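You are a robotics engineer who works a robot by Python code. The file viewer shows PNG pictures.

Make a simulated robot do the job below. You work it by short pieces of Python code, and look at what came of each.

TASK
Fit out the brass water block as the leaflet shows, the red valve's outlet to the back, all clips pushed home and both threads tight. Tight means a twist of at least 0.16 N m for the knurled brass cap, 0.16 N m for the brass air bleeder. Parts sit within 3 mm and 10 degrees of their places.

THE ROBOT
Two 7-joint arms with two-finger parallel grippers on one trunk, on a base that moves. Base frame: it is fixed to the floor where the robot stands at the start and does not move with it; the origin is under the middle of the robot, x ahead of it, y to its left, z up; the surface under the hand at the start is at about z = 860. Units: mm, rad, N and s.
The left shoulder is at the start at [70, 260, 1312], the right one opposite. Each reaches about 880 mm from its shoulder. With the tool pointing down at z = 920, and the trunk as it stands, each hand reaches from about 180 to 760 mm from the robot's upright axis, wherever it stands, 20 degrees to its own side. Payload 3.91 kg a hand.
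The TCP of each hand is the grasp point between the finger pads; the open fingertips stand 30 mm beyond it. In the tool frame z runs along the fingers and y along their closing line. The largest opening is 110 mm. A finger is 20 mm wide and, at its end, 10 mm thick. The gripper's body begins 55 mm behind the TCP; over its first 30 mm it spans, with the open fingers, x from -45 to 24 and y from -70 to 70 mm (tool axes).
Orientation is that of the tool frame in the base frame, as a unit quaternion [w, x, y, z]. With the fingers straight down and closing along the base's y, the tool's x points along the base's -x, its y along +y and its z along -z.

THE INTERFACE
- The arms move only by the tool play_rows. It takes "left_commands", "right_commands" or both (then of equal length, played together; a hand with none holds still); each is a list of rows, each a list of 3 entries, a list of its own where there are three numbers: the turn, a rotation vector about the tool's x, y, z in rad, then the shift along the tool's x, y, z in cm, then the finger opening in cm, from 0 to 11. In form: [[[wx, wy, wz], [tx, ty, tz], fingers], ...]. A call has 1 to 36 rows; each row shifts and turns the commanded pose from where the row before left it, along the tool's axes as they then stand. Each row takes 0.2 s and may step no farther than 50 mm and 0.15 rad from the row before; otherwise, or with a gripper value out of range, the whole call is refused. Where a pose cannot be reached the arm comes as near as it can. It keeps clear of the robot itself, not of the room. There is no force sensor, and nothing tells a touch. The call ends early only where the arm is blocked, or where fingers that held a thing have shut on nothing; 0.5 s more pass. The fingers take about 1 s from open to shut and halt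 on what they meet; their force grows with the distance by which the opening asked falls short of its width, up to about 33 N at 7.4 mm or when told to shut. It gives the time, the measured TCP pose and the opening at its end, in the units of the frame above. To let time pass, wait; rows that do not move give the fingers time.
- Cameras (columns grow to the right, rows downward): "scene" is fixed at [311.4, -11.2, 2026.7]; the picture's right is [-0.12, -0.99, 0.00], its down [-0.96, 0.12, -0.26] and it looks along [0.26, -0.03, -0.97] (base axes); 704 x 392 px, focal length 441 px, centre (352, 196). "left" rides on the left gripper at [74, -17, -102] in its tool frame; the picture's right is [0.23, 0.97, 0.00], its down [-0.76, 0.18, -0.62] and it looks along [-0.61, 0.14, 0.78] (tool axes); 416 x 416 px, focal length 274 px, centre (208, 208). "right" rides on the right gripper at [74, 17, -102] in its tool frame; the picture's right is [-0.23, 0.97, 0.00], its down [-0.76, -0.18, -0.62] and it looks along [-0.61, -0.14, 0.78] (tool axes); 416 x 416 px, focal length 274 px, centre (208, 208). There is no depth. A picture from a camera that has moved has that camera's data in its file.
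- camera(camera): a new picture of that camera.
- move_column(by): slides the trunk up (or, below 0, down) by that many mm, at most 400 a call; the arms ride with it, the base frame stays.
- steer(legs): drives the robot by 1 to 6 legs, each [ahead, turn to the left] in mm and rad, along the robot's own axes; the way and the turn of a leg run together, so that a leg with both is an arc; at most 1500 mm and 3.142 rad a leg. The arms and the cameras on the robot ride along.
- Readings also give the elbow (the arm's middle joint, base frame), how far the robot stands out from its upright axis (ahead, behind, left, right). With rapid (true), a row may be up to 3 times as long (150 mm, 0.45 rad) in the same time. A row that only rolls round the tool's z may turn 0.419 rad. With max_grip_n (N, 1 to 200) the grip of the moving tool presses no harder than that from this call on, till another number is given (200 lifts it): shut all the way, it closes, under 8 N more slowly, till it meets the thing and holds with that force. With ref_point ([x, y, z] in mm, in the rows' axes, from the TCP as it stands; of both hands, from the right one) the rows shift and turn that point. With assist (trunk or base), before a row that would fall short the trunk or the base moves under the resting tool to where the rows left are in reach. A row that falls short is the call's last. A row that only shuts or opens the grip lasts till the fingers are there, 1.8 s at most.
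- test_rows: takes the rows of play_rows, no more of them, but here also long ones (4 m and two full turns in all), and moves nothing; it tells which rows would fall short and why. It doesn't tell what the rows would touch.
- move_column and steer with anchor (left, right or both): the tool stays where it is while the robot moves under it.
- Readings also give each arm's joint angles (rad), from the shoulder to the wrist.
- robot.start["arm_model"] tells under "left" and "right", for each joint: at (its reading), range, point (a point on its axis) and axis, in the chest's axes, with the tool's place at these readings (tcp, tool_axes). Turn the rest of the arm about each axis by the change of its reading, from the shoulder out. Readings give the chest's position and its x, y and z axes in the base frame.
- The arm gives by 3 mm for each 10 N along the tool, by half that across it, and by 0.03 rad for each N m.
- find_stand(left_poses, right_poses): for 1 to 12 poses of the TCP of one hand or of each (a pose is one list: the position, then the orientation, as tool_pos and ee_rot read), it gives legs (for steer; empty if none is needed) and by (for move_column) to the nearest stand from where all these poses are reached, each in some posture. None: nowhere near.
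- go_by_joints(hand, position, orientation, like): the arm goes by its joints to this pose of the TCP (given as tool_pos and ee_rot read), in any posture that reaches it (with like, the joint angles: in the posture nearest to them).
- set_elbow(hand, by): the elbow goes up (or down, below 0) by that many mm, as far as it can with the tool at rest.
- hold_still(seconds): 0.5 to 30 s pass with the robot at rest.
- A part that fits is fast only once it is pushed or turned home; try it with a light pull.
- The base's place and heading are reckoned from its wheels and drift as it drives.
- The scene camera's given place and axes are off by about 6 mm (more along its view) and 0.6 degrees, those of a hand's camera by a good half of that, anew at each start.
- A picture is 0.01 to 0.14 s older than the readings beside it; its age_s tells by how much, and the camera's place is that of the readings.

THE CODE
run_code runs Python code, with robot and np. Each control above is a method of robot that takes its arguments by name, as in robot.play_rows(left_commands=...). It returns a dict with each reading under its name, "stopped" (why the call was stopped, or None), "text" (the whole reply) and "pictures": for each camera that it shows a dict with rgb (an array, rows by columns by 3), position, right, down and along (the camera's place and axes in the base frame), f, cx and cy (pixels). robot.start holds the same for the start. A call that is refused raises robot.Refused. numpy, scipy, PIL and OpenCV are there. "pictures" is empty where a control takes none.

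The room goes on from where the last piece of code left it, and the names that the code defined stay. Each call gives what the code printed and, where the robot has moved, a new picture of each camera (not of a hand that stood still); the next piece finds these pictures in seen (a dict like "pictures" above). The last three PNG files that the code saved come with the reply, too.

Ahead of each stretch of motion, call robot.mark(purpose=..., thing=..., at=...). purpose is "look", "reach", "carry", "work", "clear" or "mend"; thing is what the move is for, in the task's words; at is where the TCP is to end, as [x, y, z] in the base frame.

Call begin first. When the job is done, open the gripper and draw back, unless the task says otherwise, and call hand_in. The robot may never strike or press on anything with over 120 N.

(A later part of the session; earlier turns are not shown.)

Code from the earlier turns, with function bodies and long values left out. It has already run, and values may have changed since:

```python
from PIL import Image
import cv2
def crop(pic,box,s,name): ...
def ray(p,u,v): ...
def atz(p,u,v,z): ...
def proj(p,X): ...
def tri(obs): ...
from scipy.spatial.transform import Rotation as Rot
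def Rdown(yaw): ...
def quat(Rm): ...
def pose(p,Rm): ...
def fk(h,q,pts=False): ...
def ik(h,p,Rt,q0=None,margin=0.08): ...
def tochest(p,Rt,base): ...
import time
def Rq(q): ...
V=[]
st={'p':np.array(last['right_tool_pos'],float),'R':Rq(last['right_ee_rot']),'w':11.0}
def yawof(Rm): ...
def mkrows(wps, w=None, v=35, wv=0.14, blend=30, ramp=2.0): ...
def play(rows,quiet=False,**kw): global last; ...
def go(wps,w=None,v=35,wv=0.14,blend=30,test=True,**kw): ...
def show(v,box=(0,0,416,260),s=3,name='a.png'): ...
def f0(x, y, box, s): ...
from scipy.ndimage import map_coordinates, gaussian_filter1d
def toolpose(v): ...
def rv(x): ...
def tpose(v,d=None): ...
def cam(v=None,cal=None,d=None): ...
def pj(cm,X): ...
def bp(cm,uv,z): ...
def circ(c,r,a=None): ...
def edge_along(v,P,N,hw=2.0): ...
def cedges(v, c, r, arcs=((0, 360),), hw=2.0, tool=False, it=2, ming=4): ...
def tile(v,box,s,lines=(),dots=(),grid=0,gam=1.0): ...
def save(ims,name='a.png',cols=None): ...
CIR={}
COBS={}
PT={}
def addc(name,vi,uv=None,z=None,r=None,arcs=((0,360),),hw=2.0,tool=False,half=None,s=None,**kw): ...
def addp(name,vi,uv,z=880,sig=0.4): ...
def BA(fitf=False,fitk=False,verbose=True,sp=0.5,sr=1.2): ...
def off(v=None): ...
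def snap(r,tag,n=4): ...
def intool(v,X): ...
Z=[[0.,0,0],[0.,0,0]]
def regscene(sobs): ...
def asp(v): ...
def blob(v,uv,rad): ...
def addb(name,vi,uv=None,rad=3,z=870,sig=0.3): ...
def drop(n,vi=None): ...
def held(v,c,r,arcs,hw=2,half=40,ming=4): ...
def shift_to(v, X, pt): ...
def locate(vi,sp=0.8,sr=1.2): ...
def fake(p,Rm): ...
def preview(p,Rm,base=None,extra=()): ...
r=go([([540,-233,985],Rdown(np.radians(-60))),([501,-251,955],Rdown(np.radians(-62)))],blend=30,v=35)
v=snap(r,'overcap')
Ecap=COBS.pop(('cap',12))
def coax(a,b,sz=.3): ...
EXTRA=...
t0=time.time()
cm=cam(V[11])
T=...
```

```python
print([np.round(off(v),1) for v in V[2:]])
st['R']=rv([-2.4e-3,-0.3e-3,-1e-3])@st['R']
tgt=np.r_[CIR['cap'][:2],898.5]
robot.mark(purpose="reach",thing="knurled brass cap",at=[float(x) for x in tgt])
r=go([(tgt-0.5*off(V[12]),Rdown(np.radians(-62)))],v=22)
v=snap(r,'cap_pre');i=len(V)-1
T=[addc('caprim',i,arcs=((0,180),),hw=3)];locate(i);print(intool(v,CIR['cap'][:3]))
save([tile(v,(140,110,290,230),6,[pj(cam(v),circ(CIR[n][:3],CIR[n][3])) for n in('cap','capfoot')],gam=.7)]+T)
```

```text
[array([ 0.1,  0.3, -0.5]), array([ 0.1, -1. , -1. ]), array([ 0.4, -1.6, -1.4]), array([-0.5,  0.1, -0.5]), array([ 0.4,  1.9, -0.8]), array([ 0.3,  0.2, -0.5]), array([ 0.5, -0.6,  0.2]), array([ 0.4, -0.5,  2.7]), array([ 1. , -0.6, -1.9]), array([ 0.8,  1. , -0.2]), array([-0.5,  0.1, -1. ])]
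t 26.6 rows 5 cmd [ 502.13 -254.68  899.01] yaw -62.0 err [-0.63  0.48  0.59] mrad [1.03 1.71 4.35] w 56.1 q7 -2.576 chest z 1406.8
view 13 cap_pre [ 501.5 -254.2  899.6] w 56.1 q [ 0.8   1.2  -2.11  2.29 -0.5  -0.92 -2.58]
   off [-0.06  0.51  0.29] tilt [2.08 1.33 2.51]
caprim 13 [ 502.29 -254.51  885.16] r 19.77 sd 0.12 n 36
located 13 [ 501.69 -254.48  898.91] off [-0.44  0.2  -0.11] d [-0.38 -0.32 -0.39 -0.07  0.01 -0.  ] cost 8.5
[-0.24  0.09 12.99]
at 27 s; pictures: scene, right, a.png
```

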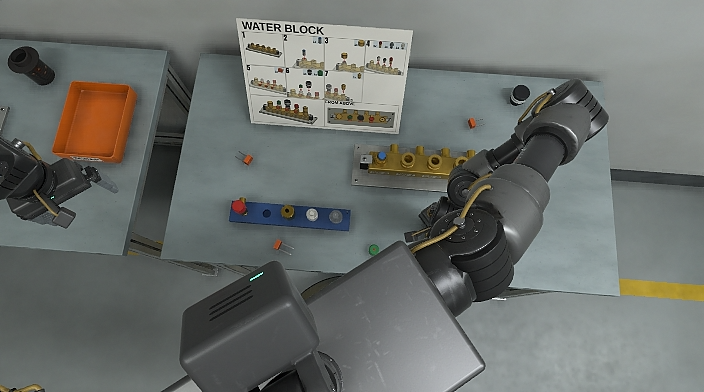

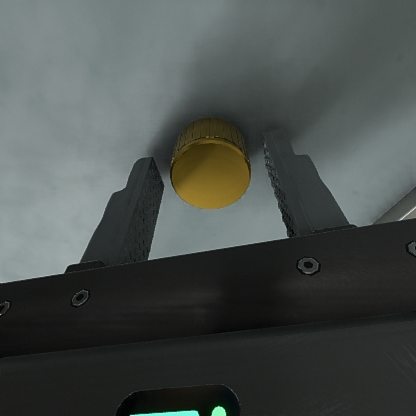

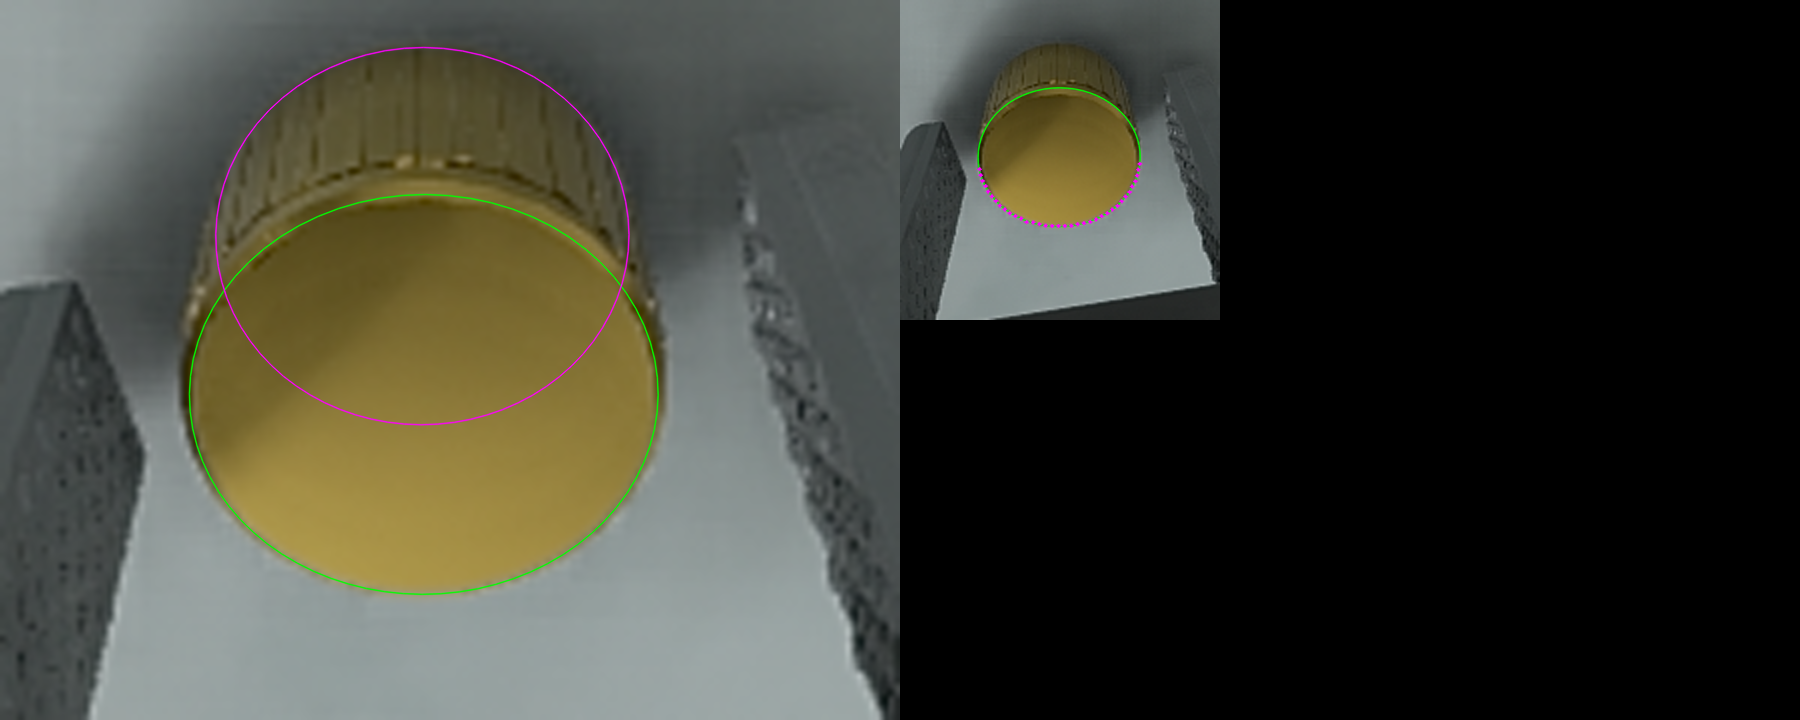

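```python
r=play([Z+[0.0]],max_grip_n=20)
P1=CIR['p1out'][:3].copy()
robot.mark(purpose="carry",thing="knurled brass cap",at=[float(P1[0]),float(P1[1]),975.])
p=st['p'].copy()
r=go([(p+[6,3,50],st['R']),([600,-200,1020],Rdown(np.radians(-45))),([P1[0],P1[1],1020],Rdown(np.radians(-26))),([P1[0],P1[1],1003],Rdown(np.radians(-26)))],blend=30,v=32)
v=snap(r,'cap_over');i=len(V)-1;show(v)
addb('sBL',i,rad=4.5);addb('sCL',i,rad=7);locate(i)
T=[held(v,[0,0,13.7],19.7,((30,150),),half=80),held(v,[0,0,39.5],19.5,((205,335),),half=80),held(V[13],[0,0,13.7],19.7,((30,150),),half=80)]
print(intool(v,P1))
save(T,'b.png')
```

```text
t 27.8 rows 1 cmd [ 502.13 -254.68  899.01] yaw -62.0 err [-0.33  0.38  0.49] mrad [3.78 2.4  4.35] w 38.2 q7 -2.576 chest z 1406.8
t 30.9 rows 12 cmd [ 709.62 -140.34 1003.  ] yaw -26.0 err [-0.12 -0.16  0.1 ] mrad [ 1.95 -0.45  4.08] w 38.2 q7 -2.733 chest z 1406.3
view 14 cap_over [ 709.5 -140.5 1003.1] w 38.2 q [ 1.46  0.96 -1.99  2.09 -1.15 -0.3  -2.73]
   off [ 0.18 -0.46 -0.41] tilt [1.23 0.78 2.81]
sBL 14 [302.95 116.91] [ 0.45 -0.77]
sCL 14 [271.65  90.94] [ 0.2  -0.87]
located 14 [ 710.13 -141.21 1002.64] off [ 0.51 -0.87 -0.36] d [ 0.33 -0.41  0.05 -0.25 -0.06 -0.24] cost 1.0
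held z 13.7 free [ 0.3  -0.25] r 19.75 fixed r [ 0.24 -0.26] sd 0.09
held z 39.5 free [1.14 0.17] r 19.17 fixed r [0.76 0.07] sd 0.12
held z 13.7 free [0.19 0.18] r 20.06 fixed r [-0.22  0.09] sd 0.12
[ 0.77  0.53 60.96]
at 31 s; pictures: scene, right, a.png, b.png
```

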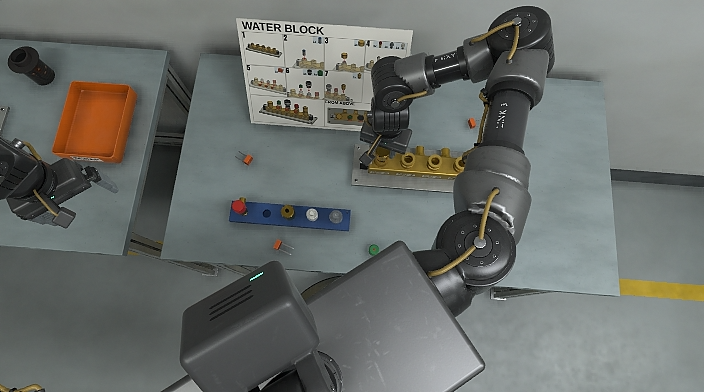

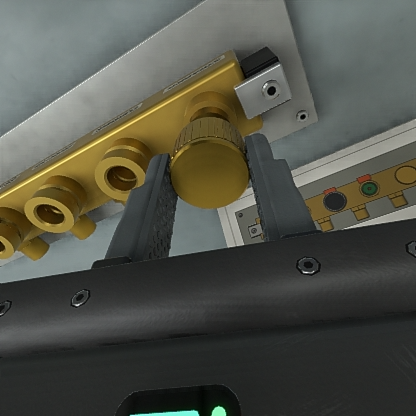

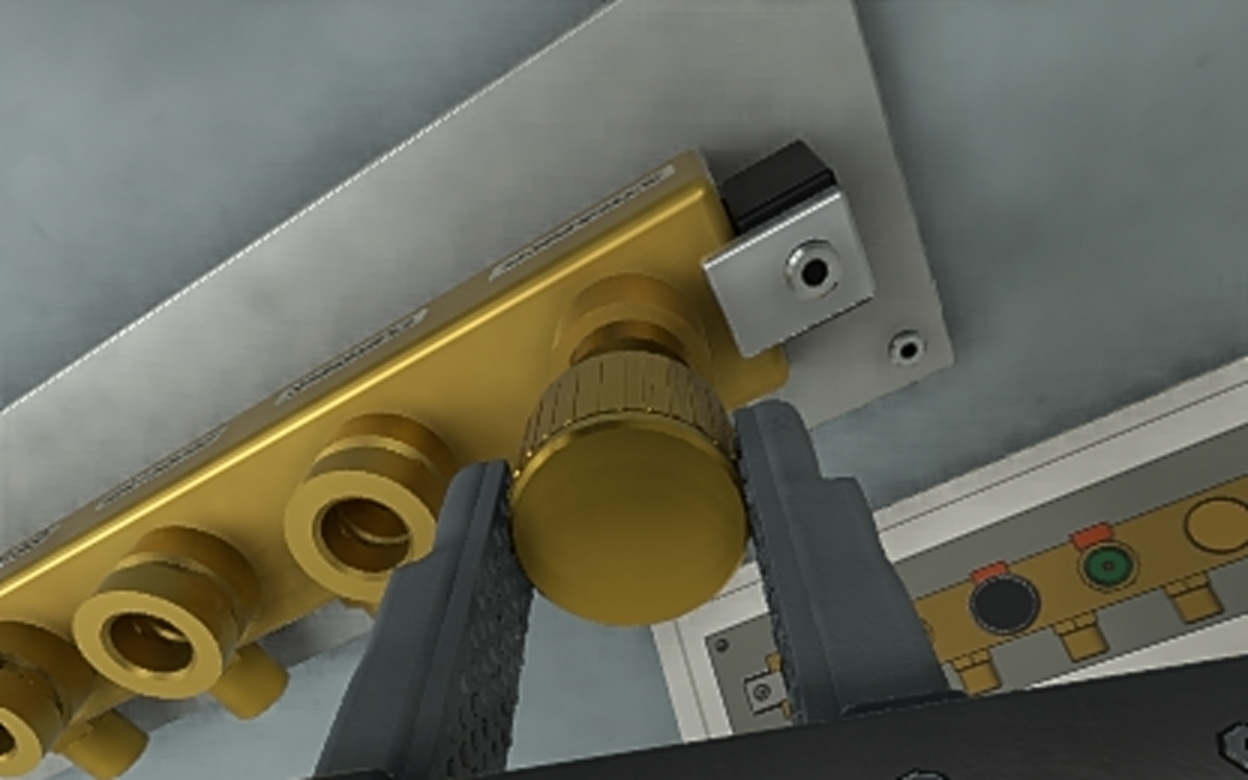

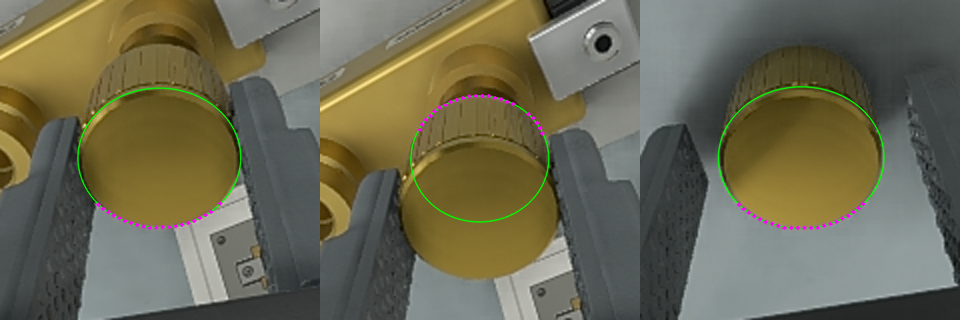

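```python
CIR['p1base']=np.r_[P1[:2],930,14.4];CIR['p4out']=2*CIR['p3out']-CIR['p2out']
T=[addc('p2out',14,arcs=((80,340),)),addc('p3out',14),addc('p4out',14,arcs=((-80,80),)),addc('p1base',14,arcs=((210,330),),ming=2),addc('p1base',10,arcs=((210,330),),ming=2),addc('p1base',7,arcs=((210,310),),ming=2),addc('p1base',11,arcs=((200,310),),ming=2)]
EXTRA+=[coax('p1base','p1out',1e3),lambda C,P_:(C['p1base'][3]-C['p1out'][3])/.2,lambda C,P_:(C['p2out']-2*C['p3out']+C['p4out'])/.1]
BA(True,False,False,sp=0.6)
for n in('cap','caprim','capfoot','p1out','p1base','p2out','p3out','p4out'):print(n,CIR[n])
P1=CIR['p1out'][:3].copy();print(intool(V[14],P1),intool(V[13],CIR['cap'][:3]),V[14]['d'],V[13]['d'])
save(T,'b.png',4)
save(tile(V[14],(15,125,160,245),8,grid=10,gam=.8),'a.png')
```

```text
p2out 14 [ 696.55 -209.04  941.44] r 18.01 sd 0.10 n 46
p3out 14 [ 683.18 -277.41  941.4 ] r 18.00 sd 0.11 n 71
p4out 14 [ 670.12 -345.14  941.36] r 17.62 sd 0.10 n 23
p1base 14 [ 710.12 -140.81  930.  ] r 14.46 sd 0.08 n 23
p1base 10 [ 709.71 -140.89  930.  ] r 14.47 sd 0.08 n 19
p1base 7 [ 709.69 -140.66  930.  ] r 14.18 sd 0.08 n 20
p1base 11 [ 709.97 -140.54  930.  ] r 14.34 sd 0.12 n 20
cost 170.8 n 1584 dt [-3.59 -1.52  1.4 ] [0.46 0.26 1.13] dr [1.99 0.46 0.24] [1.33 1.72 1.29] k -0.0000 f 275.71 [0.01 0.82] fp [ 9.48  0.85 29.88]
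   big: {('p', 'cC', 0): 1.1}
cap [ 502.07 -254.35  886.4    18.88]
caprim [ 502.06 -254.39  885.63   19.63]
capfoot [ 502.08 -254.33  858.15   19.36]
p1out [ 709.59 -140.33  941.71   14.38]
p1base [ 709.56 -140.39  930.94   14.29]
p2out [ 696.2  -208.87  941.57   18.01]
p3out [ 682.79 -277.37  941.47   18.01]
p4out [ 669.38 -345.82  941.28   18.  ]
[ 0.54  0.48 61.  ] [-0.12  0.13 12.79] [ 0.1  -0.24  0.12 -0.74 -0.23 -1.28] [-0.15 -0.17 -0.1  -0.06  0.   -0.  ]
at 31 s; pictures: b.png, a.png
```

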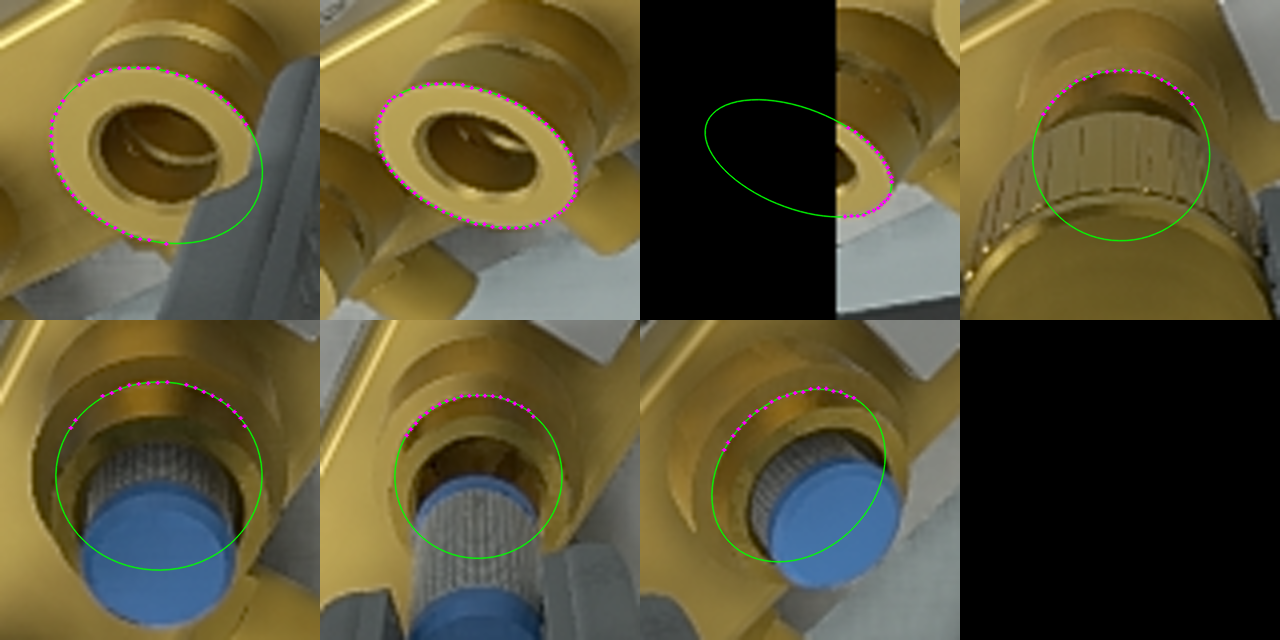

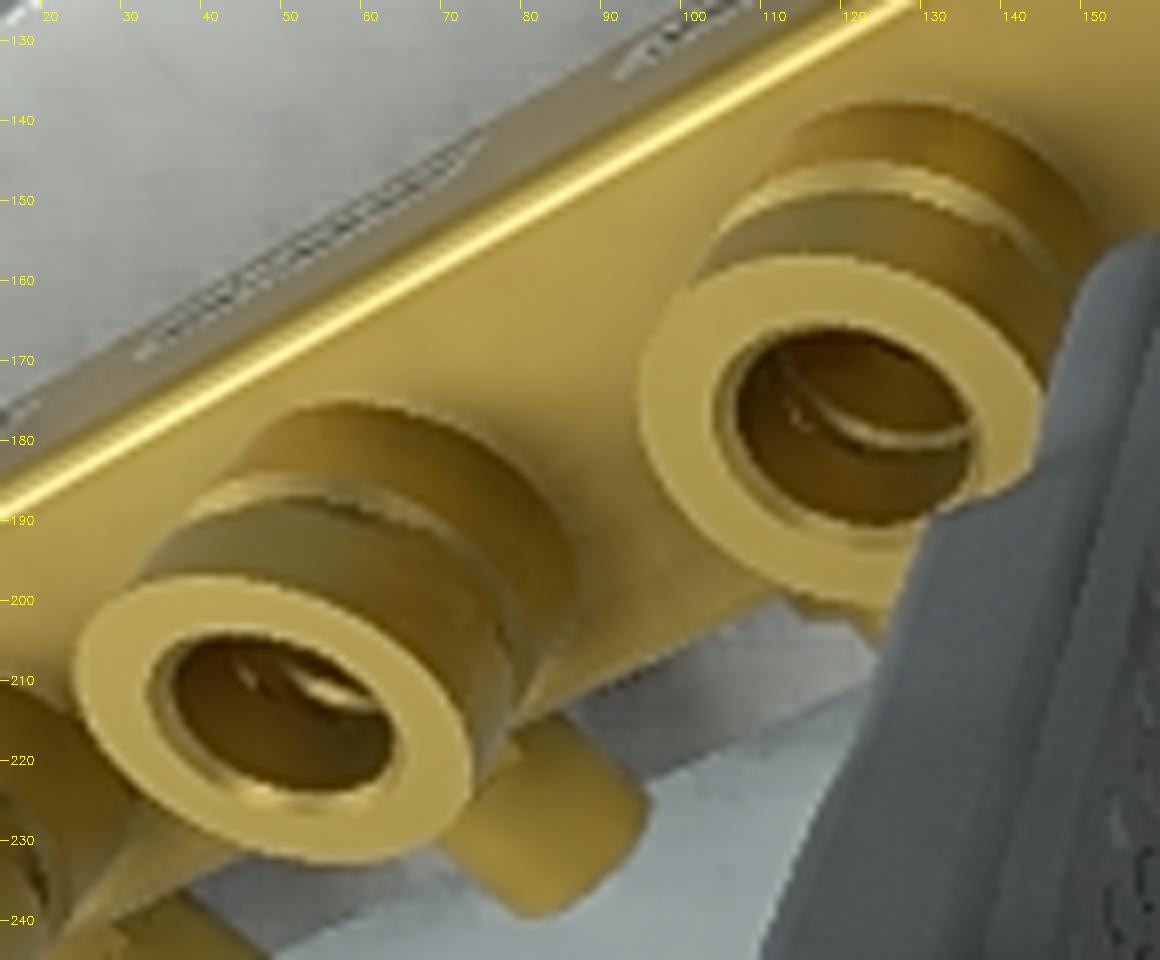

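```python
d=shift_to(V[14],P1,[0.4,-0.1,61]);d[2]=0;print(d)
p=st['p']+0.8*d
r=go([([p[0],p[1],990],st['R']),([p[0],p[1],973],st['R'])],v=6,test=False)
def loc1(v,ports=(('p2out',((80,300),)),('p3out',((0,360),)))):
    i=[k for k in range(len(V)) if V[k] is v][0]
    cm=cam(v)
    for n,mm in (('sBL',3.3),('sCL',4.2),('sFL',3.3)):
        u=pj(cm,PT[n]);dep=((PT[n]-cm[0])@cm[1])[2]
        if 8<u[0]<408 and 8<u[1]<205 and not (u[1]>115 and 115<u[0]<310): addb(n,i,rad=mm*274/dep)
    locate(i)
v=snap(r,'cap_on');loc1(v);show(v)
T=[held(v,[0,0,13.7],19.7,((30,150),),half=80)]
save([tile(V[k],(160,95,262,215),6,gam=.7) for k in (14,15)],'b.png')
```

```text
[0.13 0.59 0.  ]
t 32.6 rows 8 cmd [ 709.72 -139.87  973.  ] yaw -26.0 err [-0.32 -1.23  4.1 ] mrad [-0.45 -1.95  4.08] w 38.2 q7 -2.786 chest z 1406.7
view 15 cap_on [ 709.4 -141.1  977.1] w 38.2 q [ 1.39  0.94 -2.    2.03 -1.09 -0.34 -2.79]
   off [-0.2  -0.6   4.15] tilt [-1.55  0.57  2.14]
sBL 15 [311.47 129.3 ] [-0.12 -0.67]
sCL 15 [279.35 104.25] [-0.23 -1.27]
located 15 [ 710.1  -140.69  977.28] off [ 0.38 -0.82  4.28] d [ 0.58 -0.22  0.13  0.05  0.07  0.04] cost 1.0
held z 13.7 free [0.89 0.01] r 20.22 fixed r [ 0.34 -0.09] sd 0.15
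at 33 s; pictures: scene, right, a.png, b.png
```

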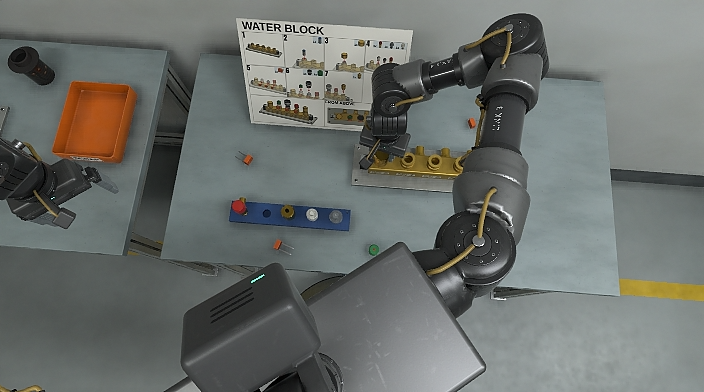

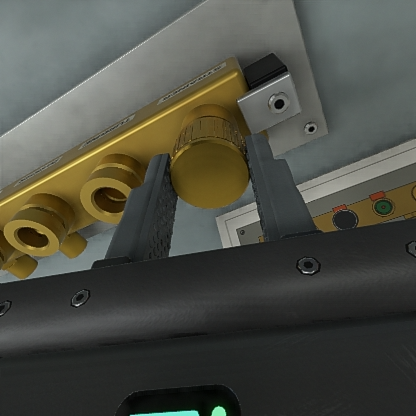

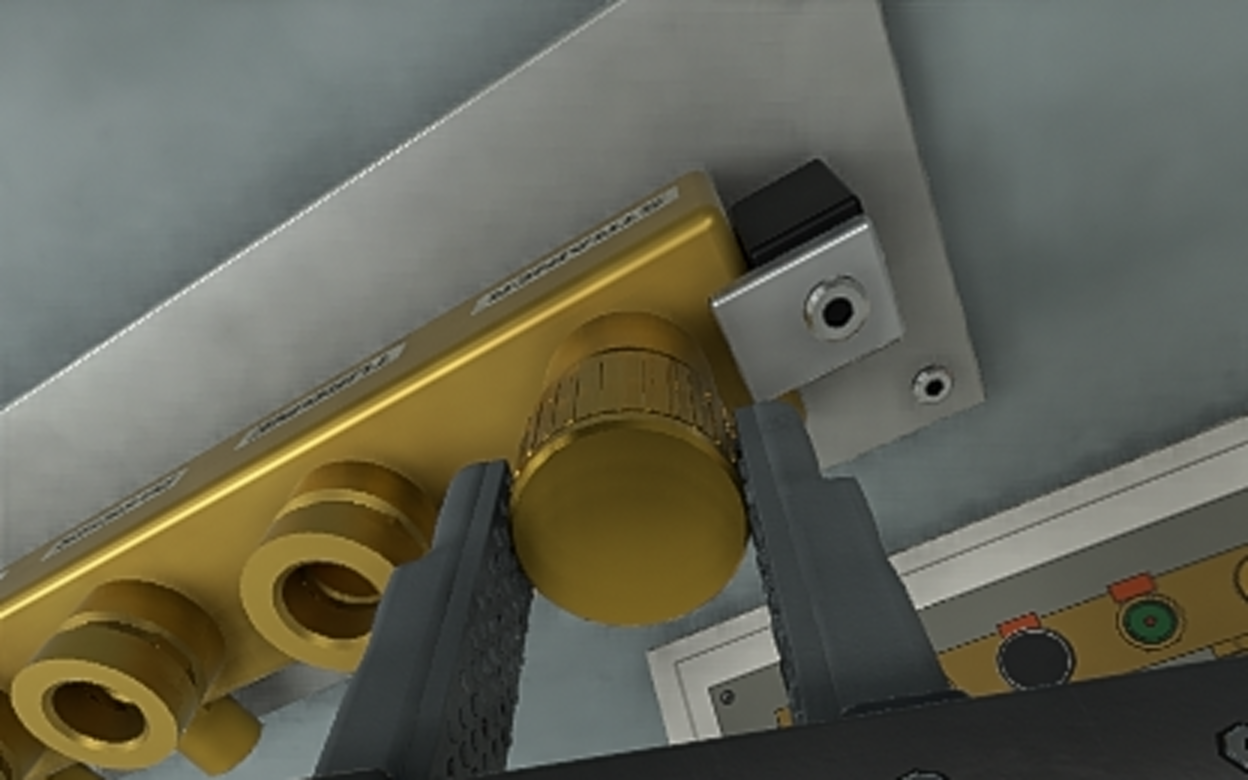

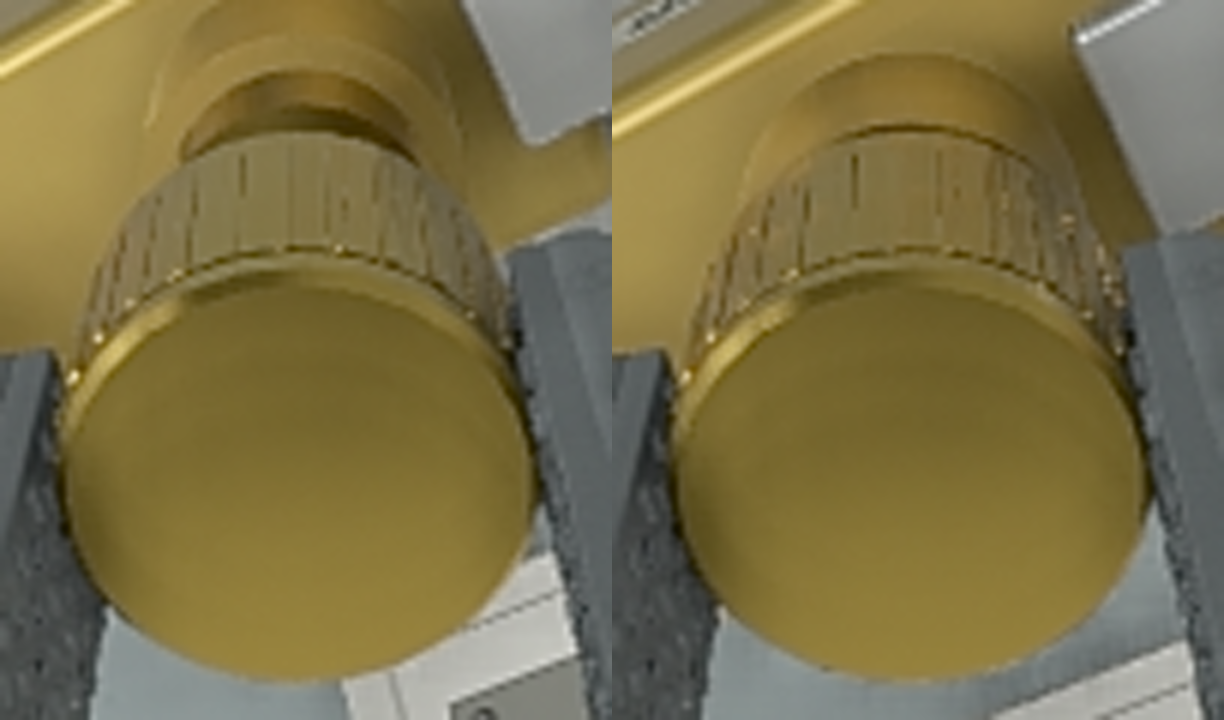

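```python
def rollrows(ang,step=0.3,w=0.0,first=None):
    n=1
    while True:
        k=np.arange(n);sp=np.minimum(1,np.minimum(k+1,n-k)/2.2)
        if sp.sum()*step>=abs(ang):break
        n+=1
    rows=[[[0.,0.,float(a)],[0.,0.,0.],w] for a in sp/sp.sum()*ang]
    if first is not None: rows[0][1]=[float(x) for x in st['R'].T@np.array(first)/10]
    return rows
robot.mark(purpose="work",thing="knurled brass cap",at=[float(P1[0]),float(P1[1]),973.])
r=play(rollrows(2.6,first=[0,0,1.0]),max_grip_n=16)
v=snap(r,'cap_t1');loc1(v);show(v)
T=[held(v,[0,0,13.7],19.7,((30,150),),half=80)]
save([tile(V[k],(160,95,262,215),6,gam=.7) for k in (-2,-1)],'b.png')
```

```text
t 34.9 rows 10 cmd [ 709.72 -139.87  974.  ] yaw -175.0 err [-2.02 -1.33  2.5 ] mrad [-0.09  2.   10.21] w 38.2 q7 -0.204 chest z 1406.9
view 16 cap_t1 [ 707.7 -141.2  976.5] w 38.2 q [ 1.29  0.96 -1.84  2.03 -1.18 -0.36 -0.2 ]
   off [-1.35 -1.83  2.24] tilt [-1.66  1.44  8.04]
sBL 16 [112.83  28.7 ] [2.36 0.59]
located 16 [ 708.85 -140.53  976.5 ] off [-0.87 -0.66  2.5 ] d [ 0.48  1.17  0.26  0.25 -0.14  0.07] cost 2.5
held z 13.7 free [ 0.31 -0.22] r 19.94 fixed r [ 0.06 -0.28] sd 0.10
at 35 s; pictures: scene, right, a.png, b.png
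```

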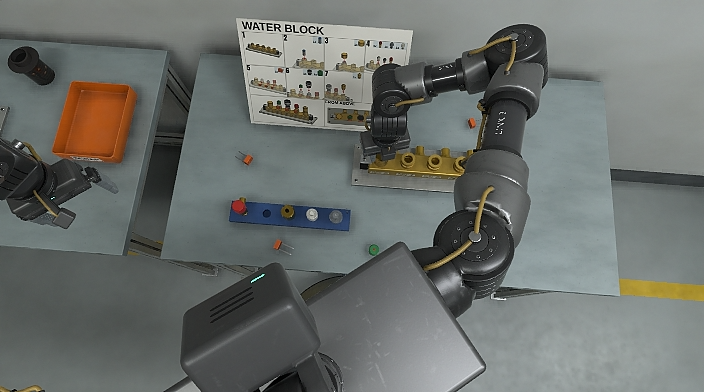

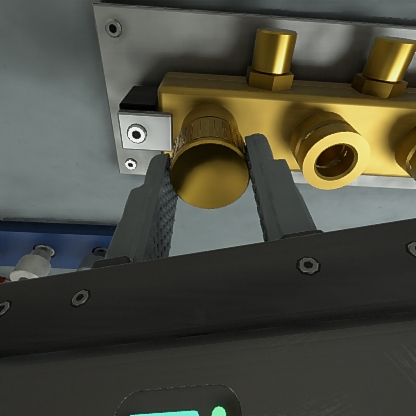

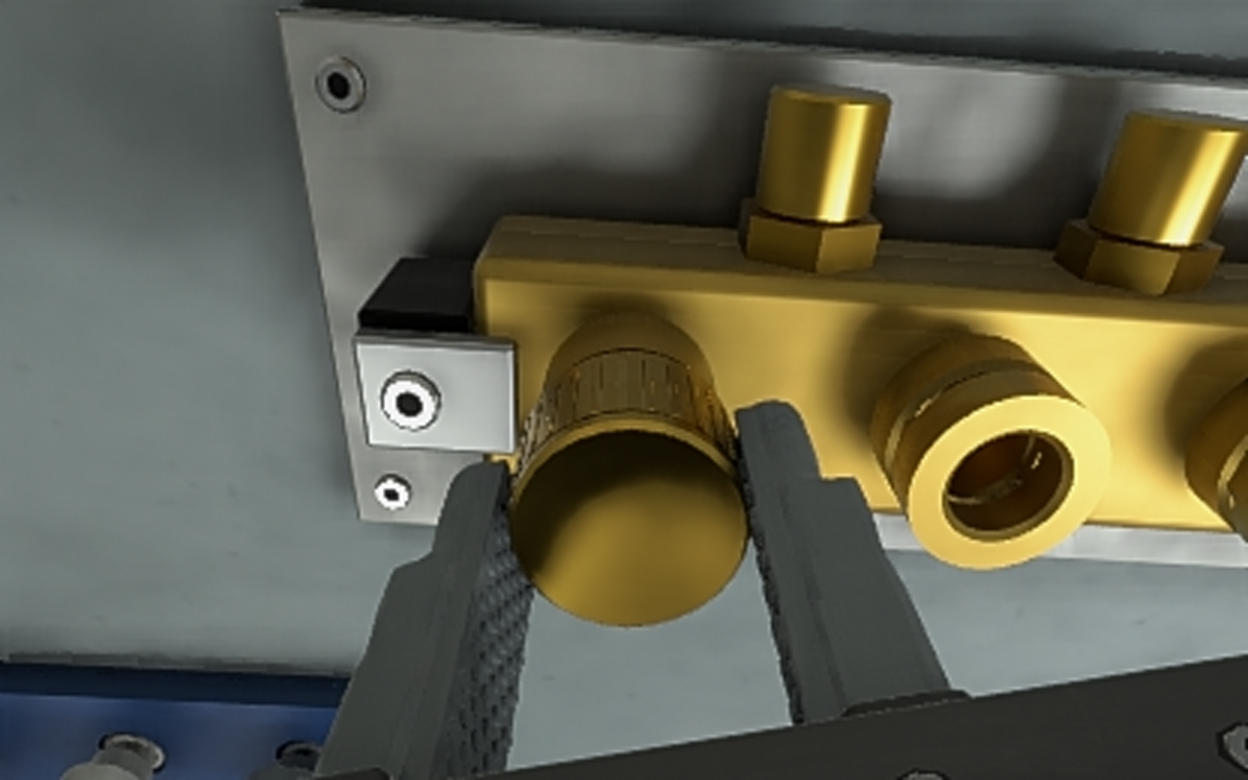

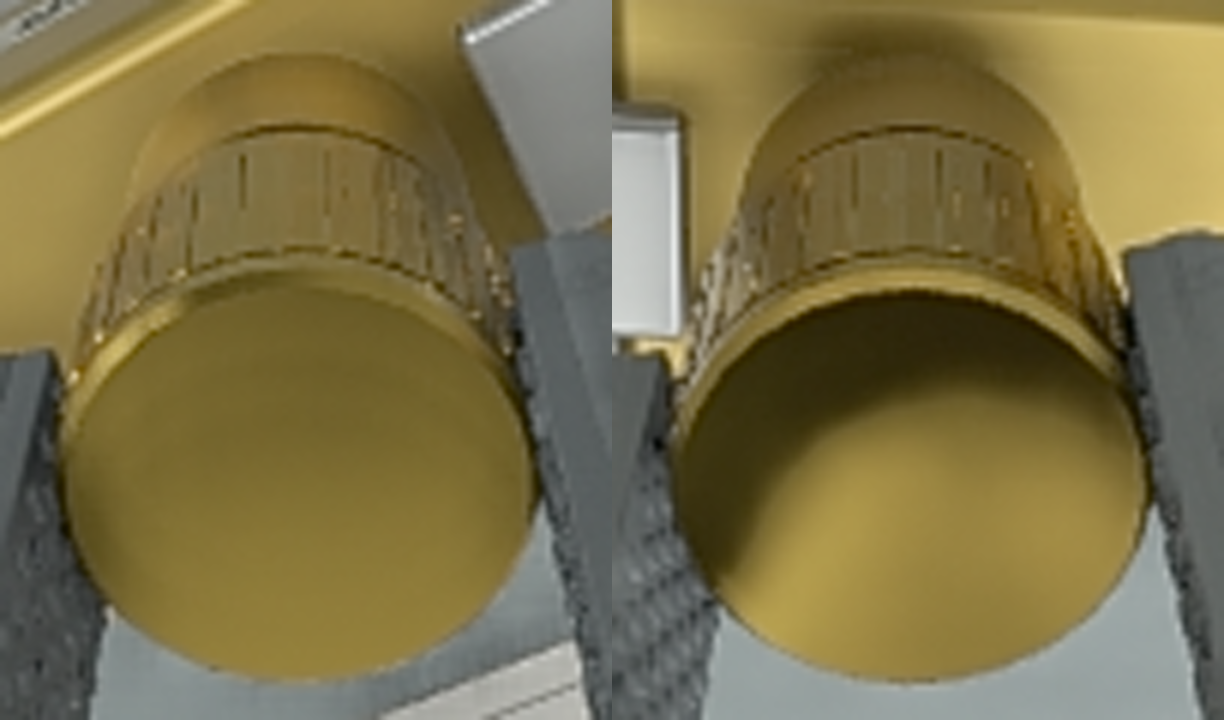

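```python
addb('sCL',16,rad=7);addb('sFL',16,rad=3.8)
T=[addc('p2out',16),addc('p2out',15,arcs=((90,320),)),addc('p3out',15)]
BA(True,False,False,sp=0.6)
for n in('p1out','p1base','p2out','p3out','p4out'):print(n,CIR[n])
for k in (14,15,16):print(tpose(V[k])[0],V[k]['d'],intool(V[k],CIR['p1out'][:3]),Rot.from_matrix(tpose(V[k])[1]@V[k]['cmdR'].T).as_rotvec()*1000)
r=play(rollrows(2.95,first=[0,-0.3,-0.8]))
v=snap(r,'cap_t2');loc1(v);show(v)
T=[held(v,[0,0,13.7],19.7,((30,150),),half=80)]
save([tile(V[k],(160,95,262,215),6,gam=.7) for k in (-2,-1)],'b.png')
```

```text
sCL 16 [136.39 134.88] [0.15 0.04]
sFL 16 [130.5 165. ] [0.16 0.32]
p2out 16 [ 695.85 -209.39  941.57] r 18.11 sd 0.12 n 69
p2out 15 [ 696.04 -209.21  941.57] r 18.05 sd 0.09 n 42
p3out 15 [ 682.49 -277.88  941.47] r 18.00 sd 0.12 n 70
cost 188.3 n 1787 dt [-3.75 -1.47  1.56] [0.42 0.22 1.1 ] dr [2.47 0.77 0.55] [1.06 1.53 1.25] k -0.0000 f 275.66 [0.01 0.75] fp [ 9.46  0.81 29.86]
   big: {('p', 'cC', 0): 1.1}
p1out [ 709.49 -140.49  941.63   14.38]
p1base [ 709.45 -140.55  930.86   14.29]
p2out [ 696.05 -209.01  941.55   18.  ]
p3out [ 682.6  -277.48  941.45   17.99]
p4out [ 669.15 -345.92  941.28   17.99]
[ 709.75 -141.12 1002.78] [-0.05 -0.33  0.19 -0.61 -0.2  -1.53] [ 0.46  0.44 61.14] [0.62 0.58 1.29]
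[ 710.15 -140.75  976.96] [ 0.63 -0.27 -0.2  -0.08 -0.15  0.57] [ 0.71 -0.   35.32] [-1.63  0.42  2.71]
[ 708.72 -140.52  975.96] [ 0.35  1.18 -0.28  0.34 -0.2  -0.  ] [ 0.82  0.   34.32] [-1.32  1.24  8.04]
t 37.6 rows 12 cmd [ 709.72 -140.17  973.2 ] yaw 16.0 err [-0.22 -0.13  2.9 ] mrad [ 0.28 -1.98  3.55] w 38.2 q7 2.728 chest z 1408.3
view 17 cap_t2 [ 709.5 -140.3  976.1] w 38.2 q [ 1.19  0.98 -1.69  2.01 -1.26 -0.38  2.73]
   off [ 0.51 -0.3   2.93] tilt [ 0.08 -1.07  3.8 ]
sFL 17 [319.85  66.24] [0.24 0.48]
located 17 [ 709.99 -140.65  976.02] off [ 0.28 -0.48  2.82] d [-0.23 -0.18 -0.11 -0.06  0.04  0.05] cost 0.2
held z 13.7 free [-0.58 -0.37] r 19.01 fixed r [ 0.18 -0.18] sd 0.19
at 38 s; pictures: scene, right, a.png, b.png
```

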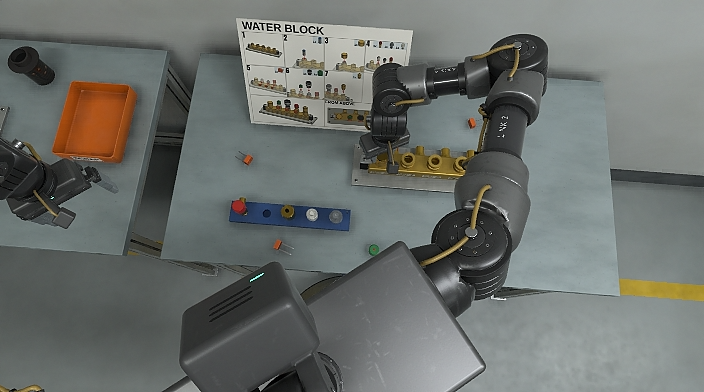

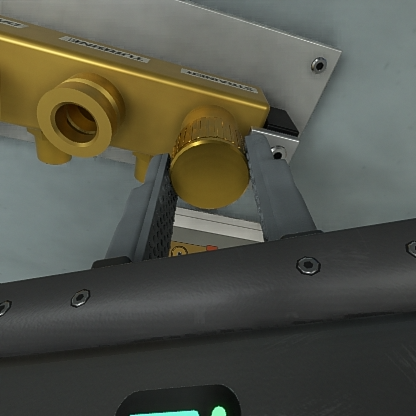

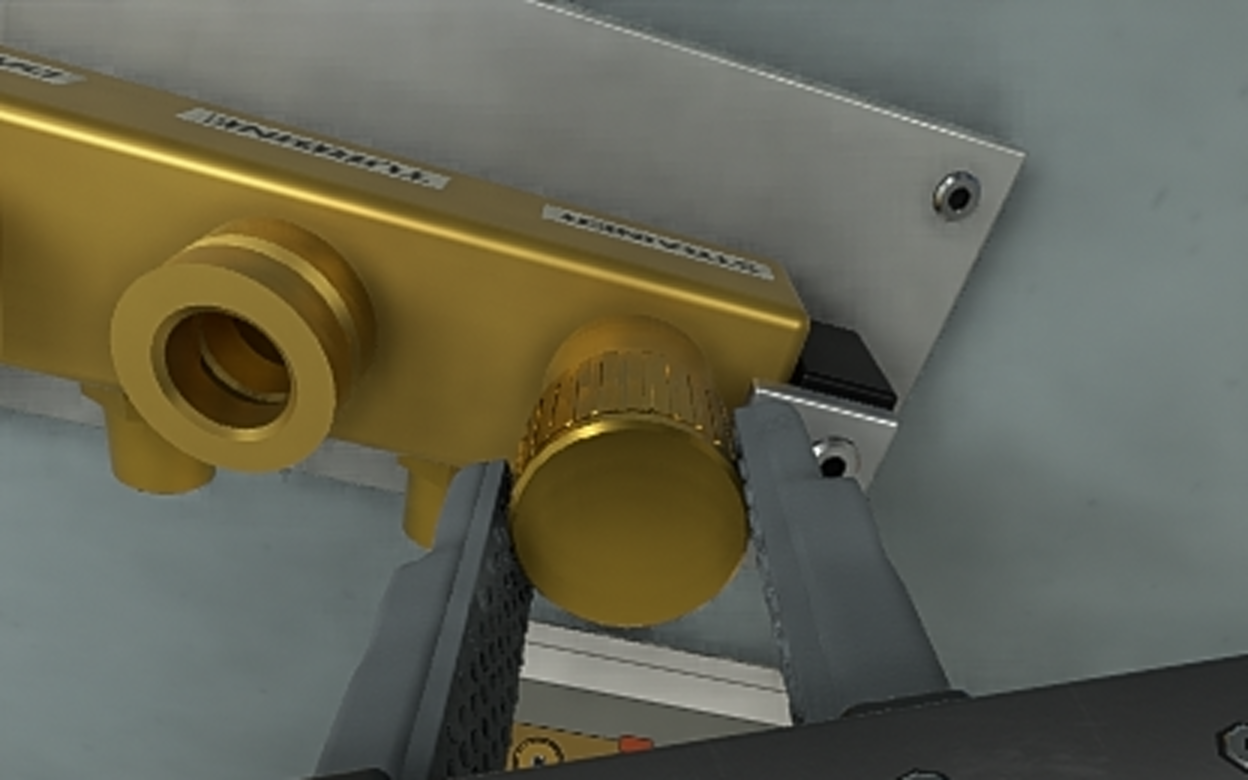

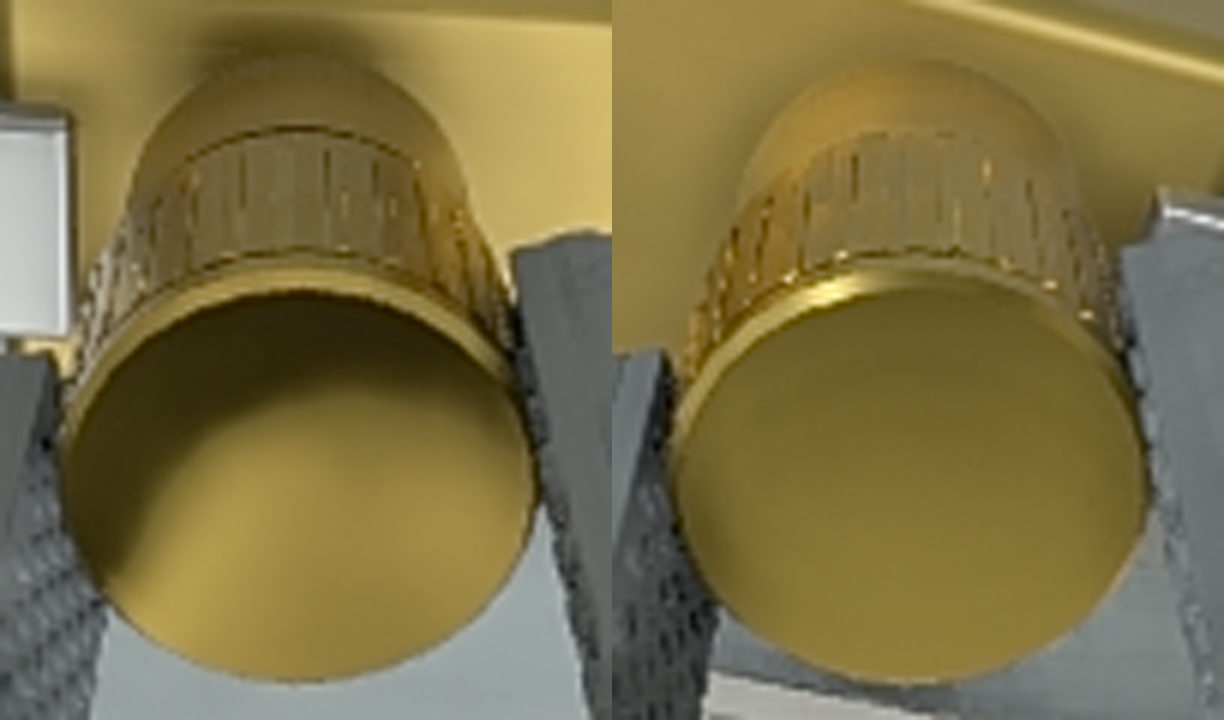

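```python
addc('p2out',17);locate(17)
def knurl(v,r=19.6,z0=19,z1=37,c=(0.3,-0.1),a=np.radians(np.arange(-45,66,0.25))):
    zz=np.arange(z0,z1,.5);A,Zz=np.meshgrid(a,zz)
    U=pj(cam(),np.stack([c[0]+r*np.cos(A),c[1]+r*np.sin(A),Zz],-1))
    I=map_coordinates(v['rgb'][...,2],[U[...,1]-.5,U[...,0]-.5],order=3).mean(0)
    I=I-gaussian_filter1d(I,16);return a,I
def kplot(vs,name='c.png',**kw):
    im=np.full((110*len(vs),900,3),255,np.uint8)
    for k,v in enumerate(vs):
        a,I=knurl(v,**kw);I=I/np.abs(I).max()
        cv2.polylines(im,[np.c_[np.arange(len(I))*2,110*k+55-50*I].astype(np.int32)],False,(0,0,0),1,cv2.LINE_AA)
        N=np.arange(16,80);F=np.array([(I*np.exp(-1j*n*a)).sum() for n in N]);j=np.argsort(-np.abs(F))[:3];print(v['tag'],N[j],np.degrees(np.angle(F[j]))/N[j])
    Image.fromarray(im).save(name)
kplot(V[13:18])
rows=mkrows([(st['p']+[0,0,2.3],st['R'])],w=5.0,v=8)
r=play(rows+[Z+[5.0]]+rollrows(-5.55,step=0.41,w=5.0))
v=snap(r,'cap_back');loc1(v);i=len(V)-1;addc('p3out',i);locate(i)
T=[held(v,[0,0,13.7],19.7,((0,180),),half=80)];print(intool(v,CIR['p1out'][:3]))
save(tile(v,(140,95,290,220),6,gam=.7),'b.png')
```

```text
p2out 17 [ 696.06 -209.89  941.55] r 18.09 sd 0.07 n 70
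located 17 [ 710.28 -140.15  975.19] off [0.56 0.02 1.99] d [ 0.06  0.32 -0.94 -0.4   0.09  0.6 ] cost 4.2
cap_pre [31 30 57] [-5.35 -5.5   2.31]
cap_over [31 30 27] [-3.29 -3.64  5.1 ]
cap_on [31 30 57] [-3.53 -4.08 -3.02]
cap_t1 [31 35 34] [-2.78  1.76  1.66]
cap_t2 [58 32 63] [-3.08 -3.78 -0.91]
t 41.3 rows 17 cmd [ 709.72 -140.17  975.5 ] yaw -26.0 err [-0.42 -0.53  1.  ] mrad [ 1.95 -0.45  2.14] w 50.3 q7 -2.782 chest z 1406.0
view 18 cap_back [ 709.3 -140.7  976.5] w 50.3 q [ 1.4   0.94 -2.    2.04 -1.09 -0.34 -2.78]
   off [ 0.1  -0.1   0.55] tilt [ 0.29 -2.47  2.16]
sBL 18 [311.26 129.93] [ 0.32 -0.14]
sCL 18 [279.17 105.37] [ 0.39 -0.32]
located 18 [ 709.83 -140.51  976.01] off [ 0.11 -0.34  0.51] d [ 0.02 -0.24 -0.04 -0.02  0.05  0.02] cost 0.1
p3out 18 [ 682.55 -278.17  941.45] r 18.03 sd 0.12 n 61
located 18 [ 710.01 -140.5   975.55] off [ 0.29 -0.33  0.05] d [ 0.19 -0.23 -0.5   0.11 -0.19 -0.15] cost 3.6
held z 13.7 free [ 0.18 -0.5 ] r 19.59 fixed r [ 0.36 -0.46] sd 0.18
[ 0.54 -0.27 33.92]
at 41 s; pictures: scene, right, c.png, b.png
```

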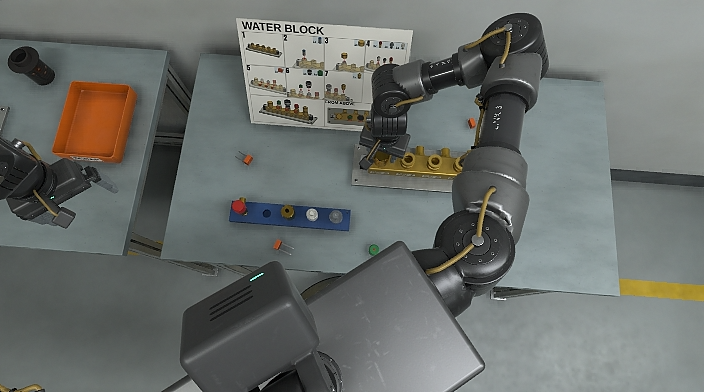

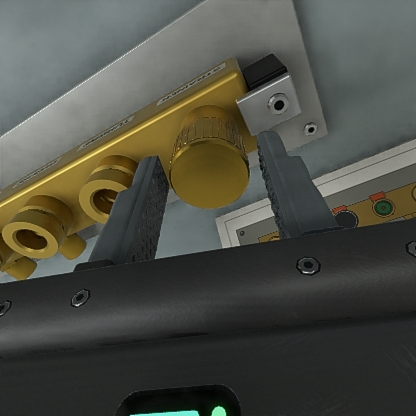

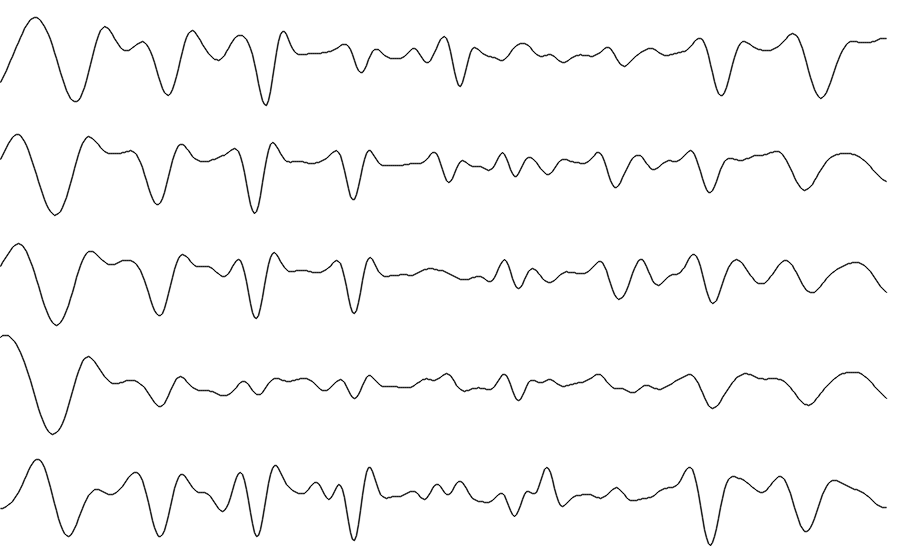

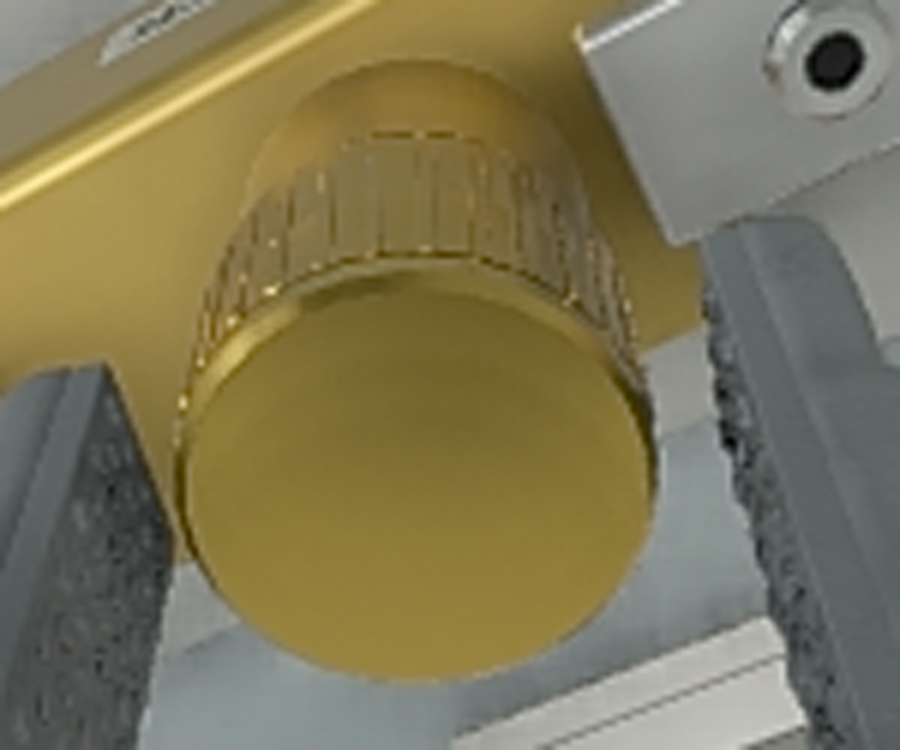

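```python
r=play([Z+[0.0]])
v=snap(r,'cap_g2')
r=play(rollrows(2.827,first=[0,-0.2,-1.5]))
v=snap(r,'cap_t3');i=len(V)-1;loc1(v);addb('sCL',i,rad=7);addb('sFL',i,rad=3.8);addc('p2out',i);locate(i)
print(Rot.from_matrix(tpose(v)[1]@v['cmdR'].T).as_rotvec()*1000)
kplot(V[-3:])
save([tile(V[k],(160,95,262,215),6,gam=.7) for k in (-2,-1)],'b.png')
```

```text
t 42.5 rows 1 cmd [ 709.72 -140.17  975.5 ] yaw -26.0 err [-0.52 -1.03 -0.6 ] mrad [0.   0.   4.08] w 38.7 q7 -2.784 chest z 1406.0
view 19 cap_g2 [ 709.2 -141.2  974.9] w 38.7 q [ 1.4   0.94 -2.    2.03 -1.09 -0.34 -2.78]
   off [ 0.11 -0.49 -0.33] tilt [-0.12 -1.67  2.85]
t 45.1 rows 11 cmd [ 709.72 -140.37  974.  ] yaw 172.0 err [-1.32 -0.63  1.4 ] mrad [-1.72  4.13 -0.86] w 38.7 q7 0.024 chest z 1407.8
view 20 cap_t3 [ 708.4 -141.   975.4] w 38.7 q [ 1.27  0.97 -1.81  2.02 -1.19 -0.36  0.02]
   off [-0.9  -0.74  0.69] tilt [-1.16  3.25 -1.55]
sBL 20 [101.11  56.97] [ 0.94 -0.62]
located 20 [ 708.76 -140.48  974.92] off [-0.96 -0.11  0.92] d [-0.06  0.62  0.23  0.16 -0.02  0.09] cost 0.7
sCL 20 [139.48 151.77] [0.06 0.33]
sFL 20 [148.37 180.08] [1.44 0.17]
p2out 20 [ 695.41 -209.27  941.55] r 18.07 sd 0.08 n 65
located 20 [ 708.99 -140.41  974.44] off [-0.73 -0.04  0.44] d [ 0.16  0.7  -0.25  1.26  0.46  0.89] cost 18.0
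[ 0.1   3.71 -0.65]
cap_back [57 58 31] [-1.81 -1.96  3.14]
cap_g2 [31 27 32] [ 2.55 -1.45  2.54]
cap_t3 [35 34 36] [-4.01 -3.44 -4.43]
at 45 s; pictures: scene, right, c.png, b.png
```

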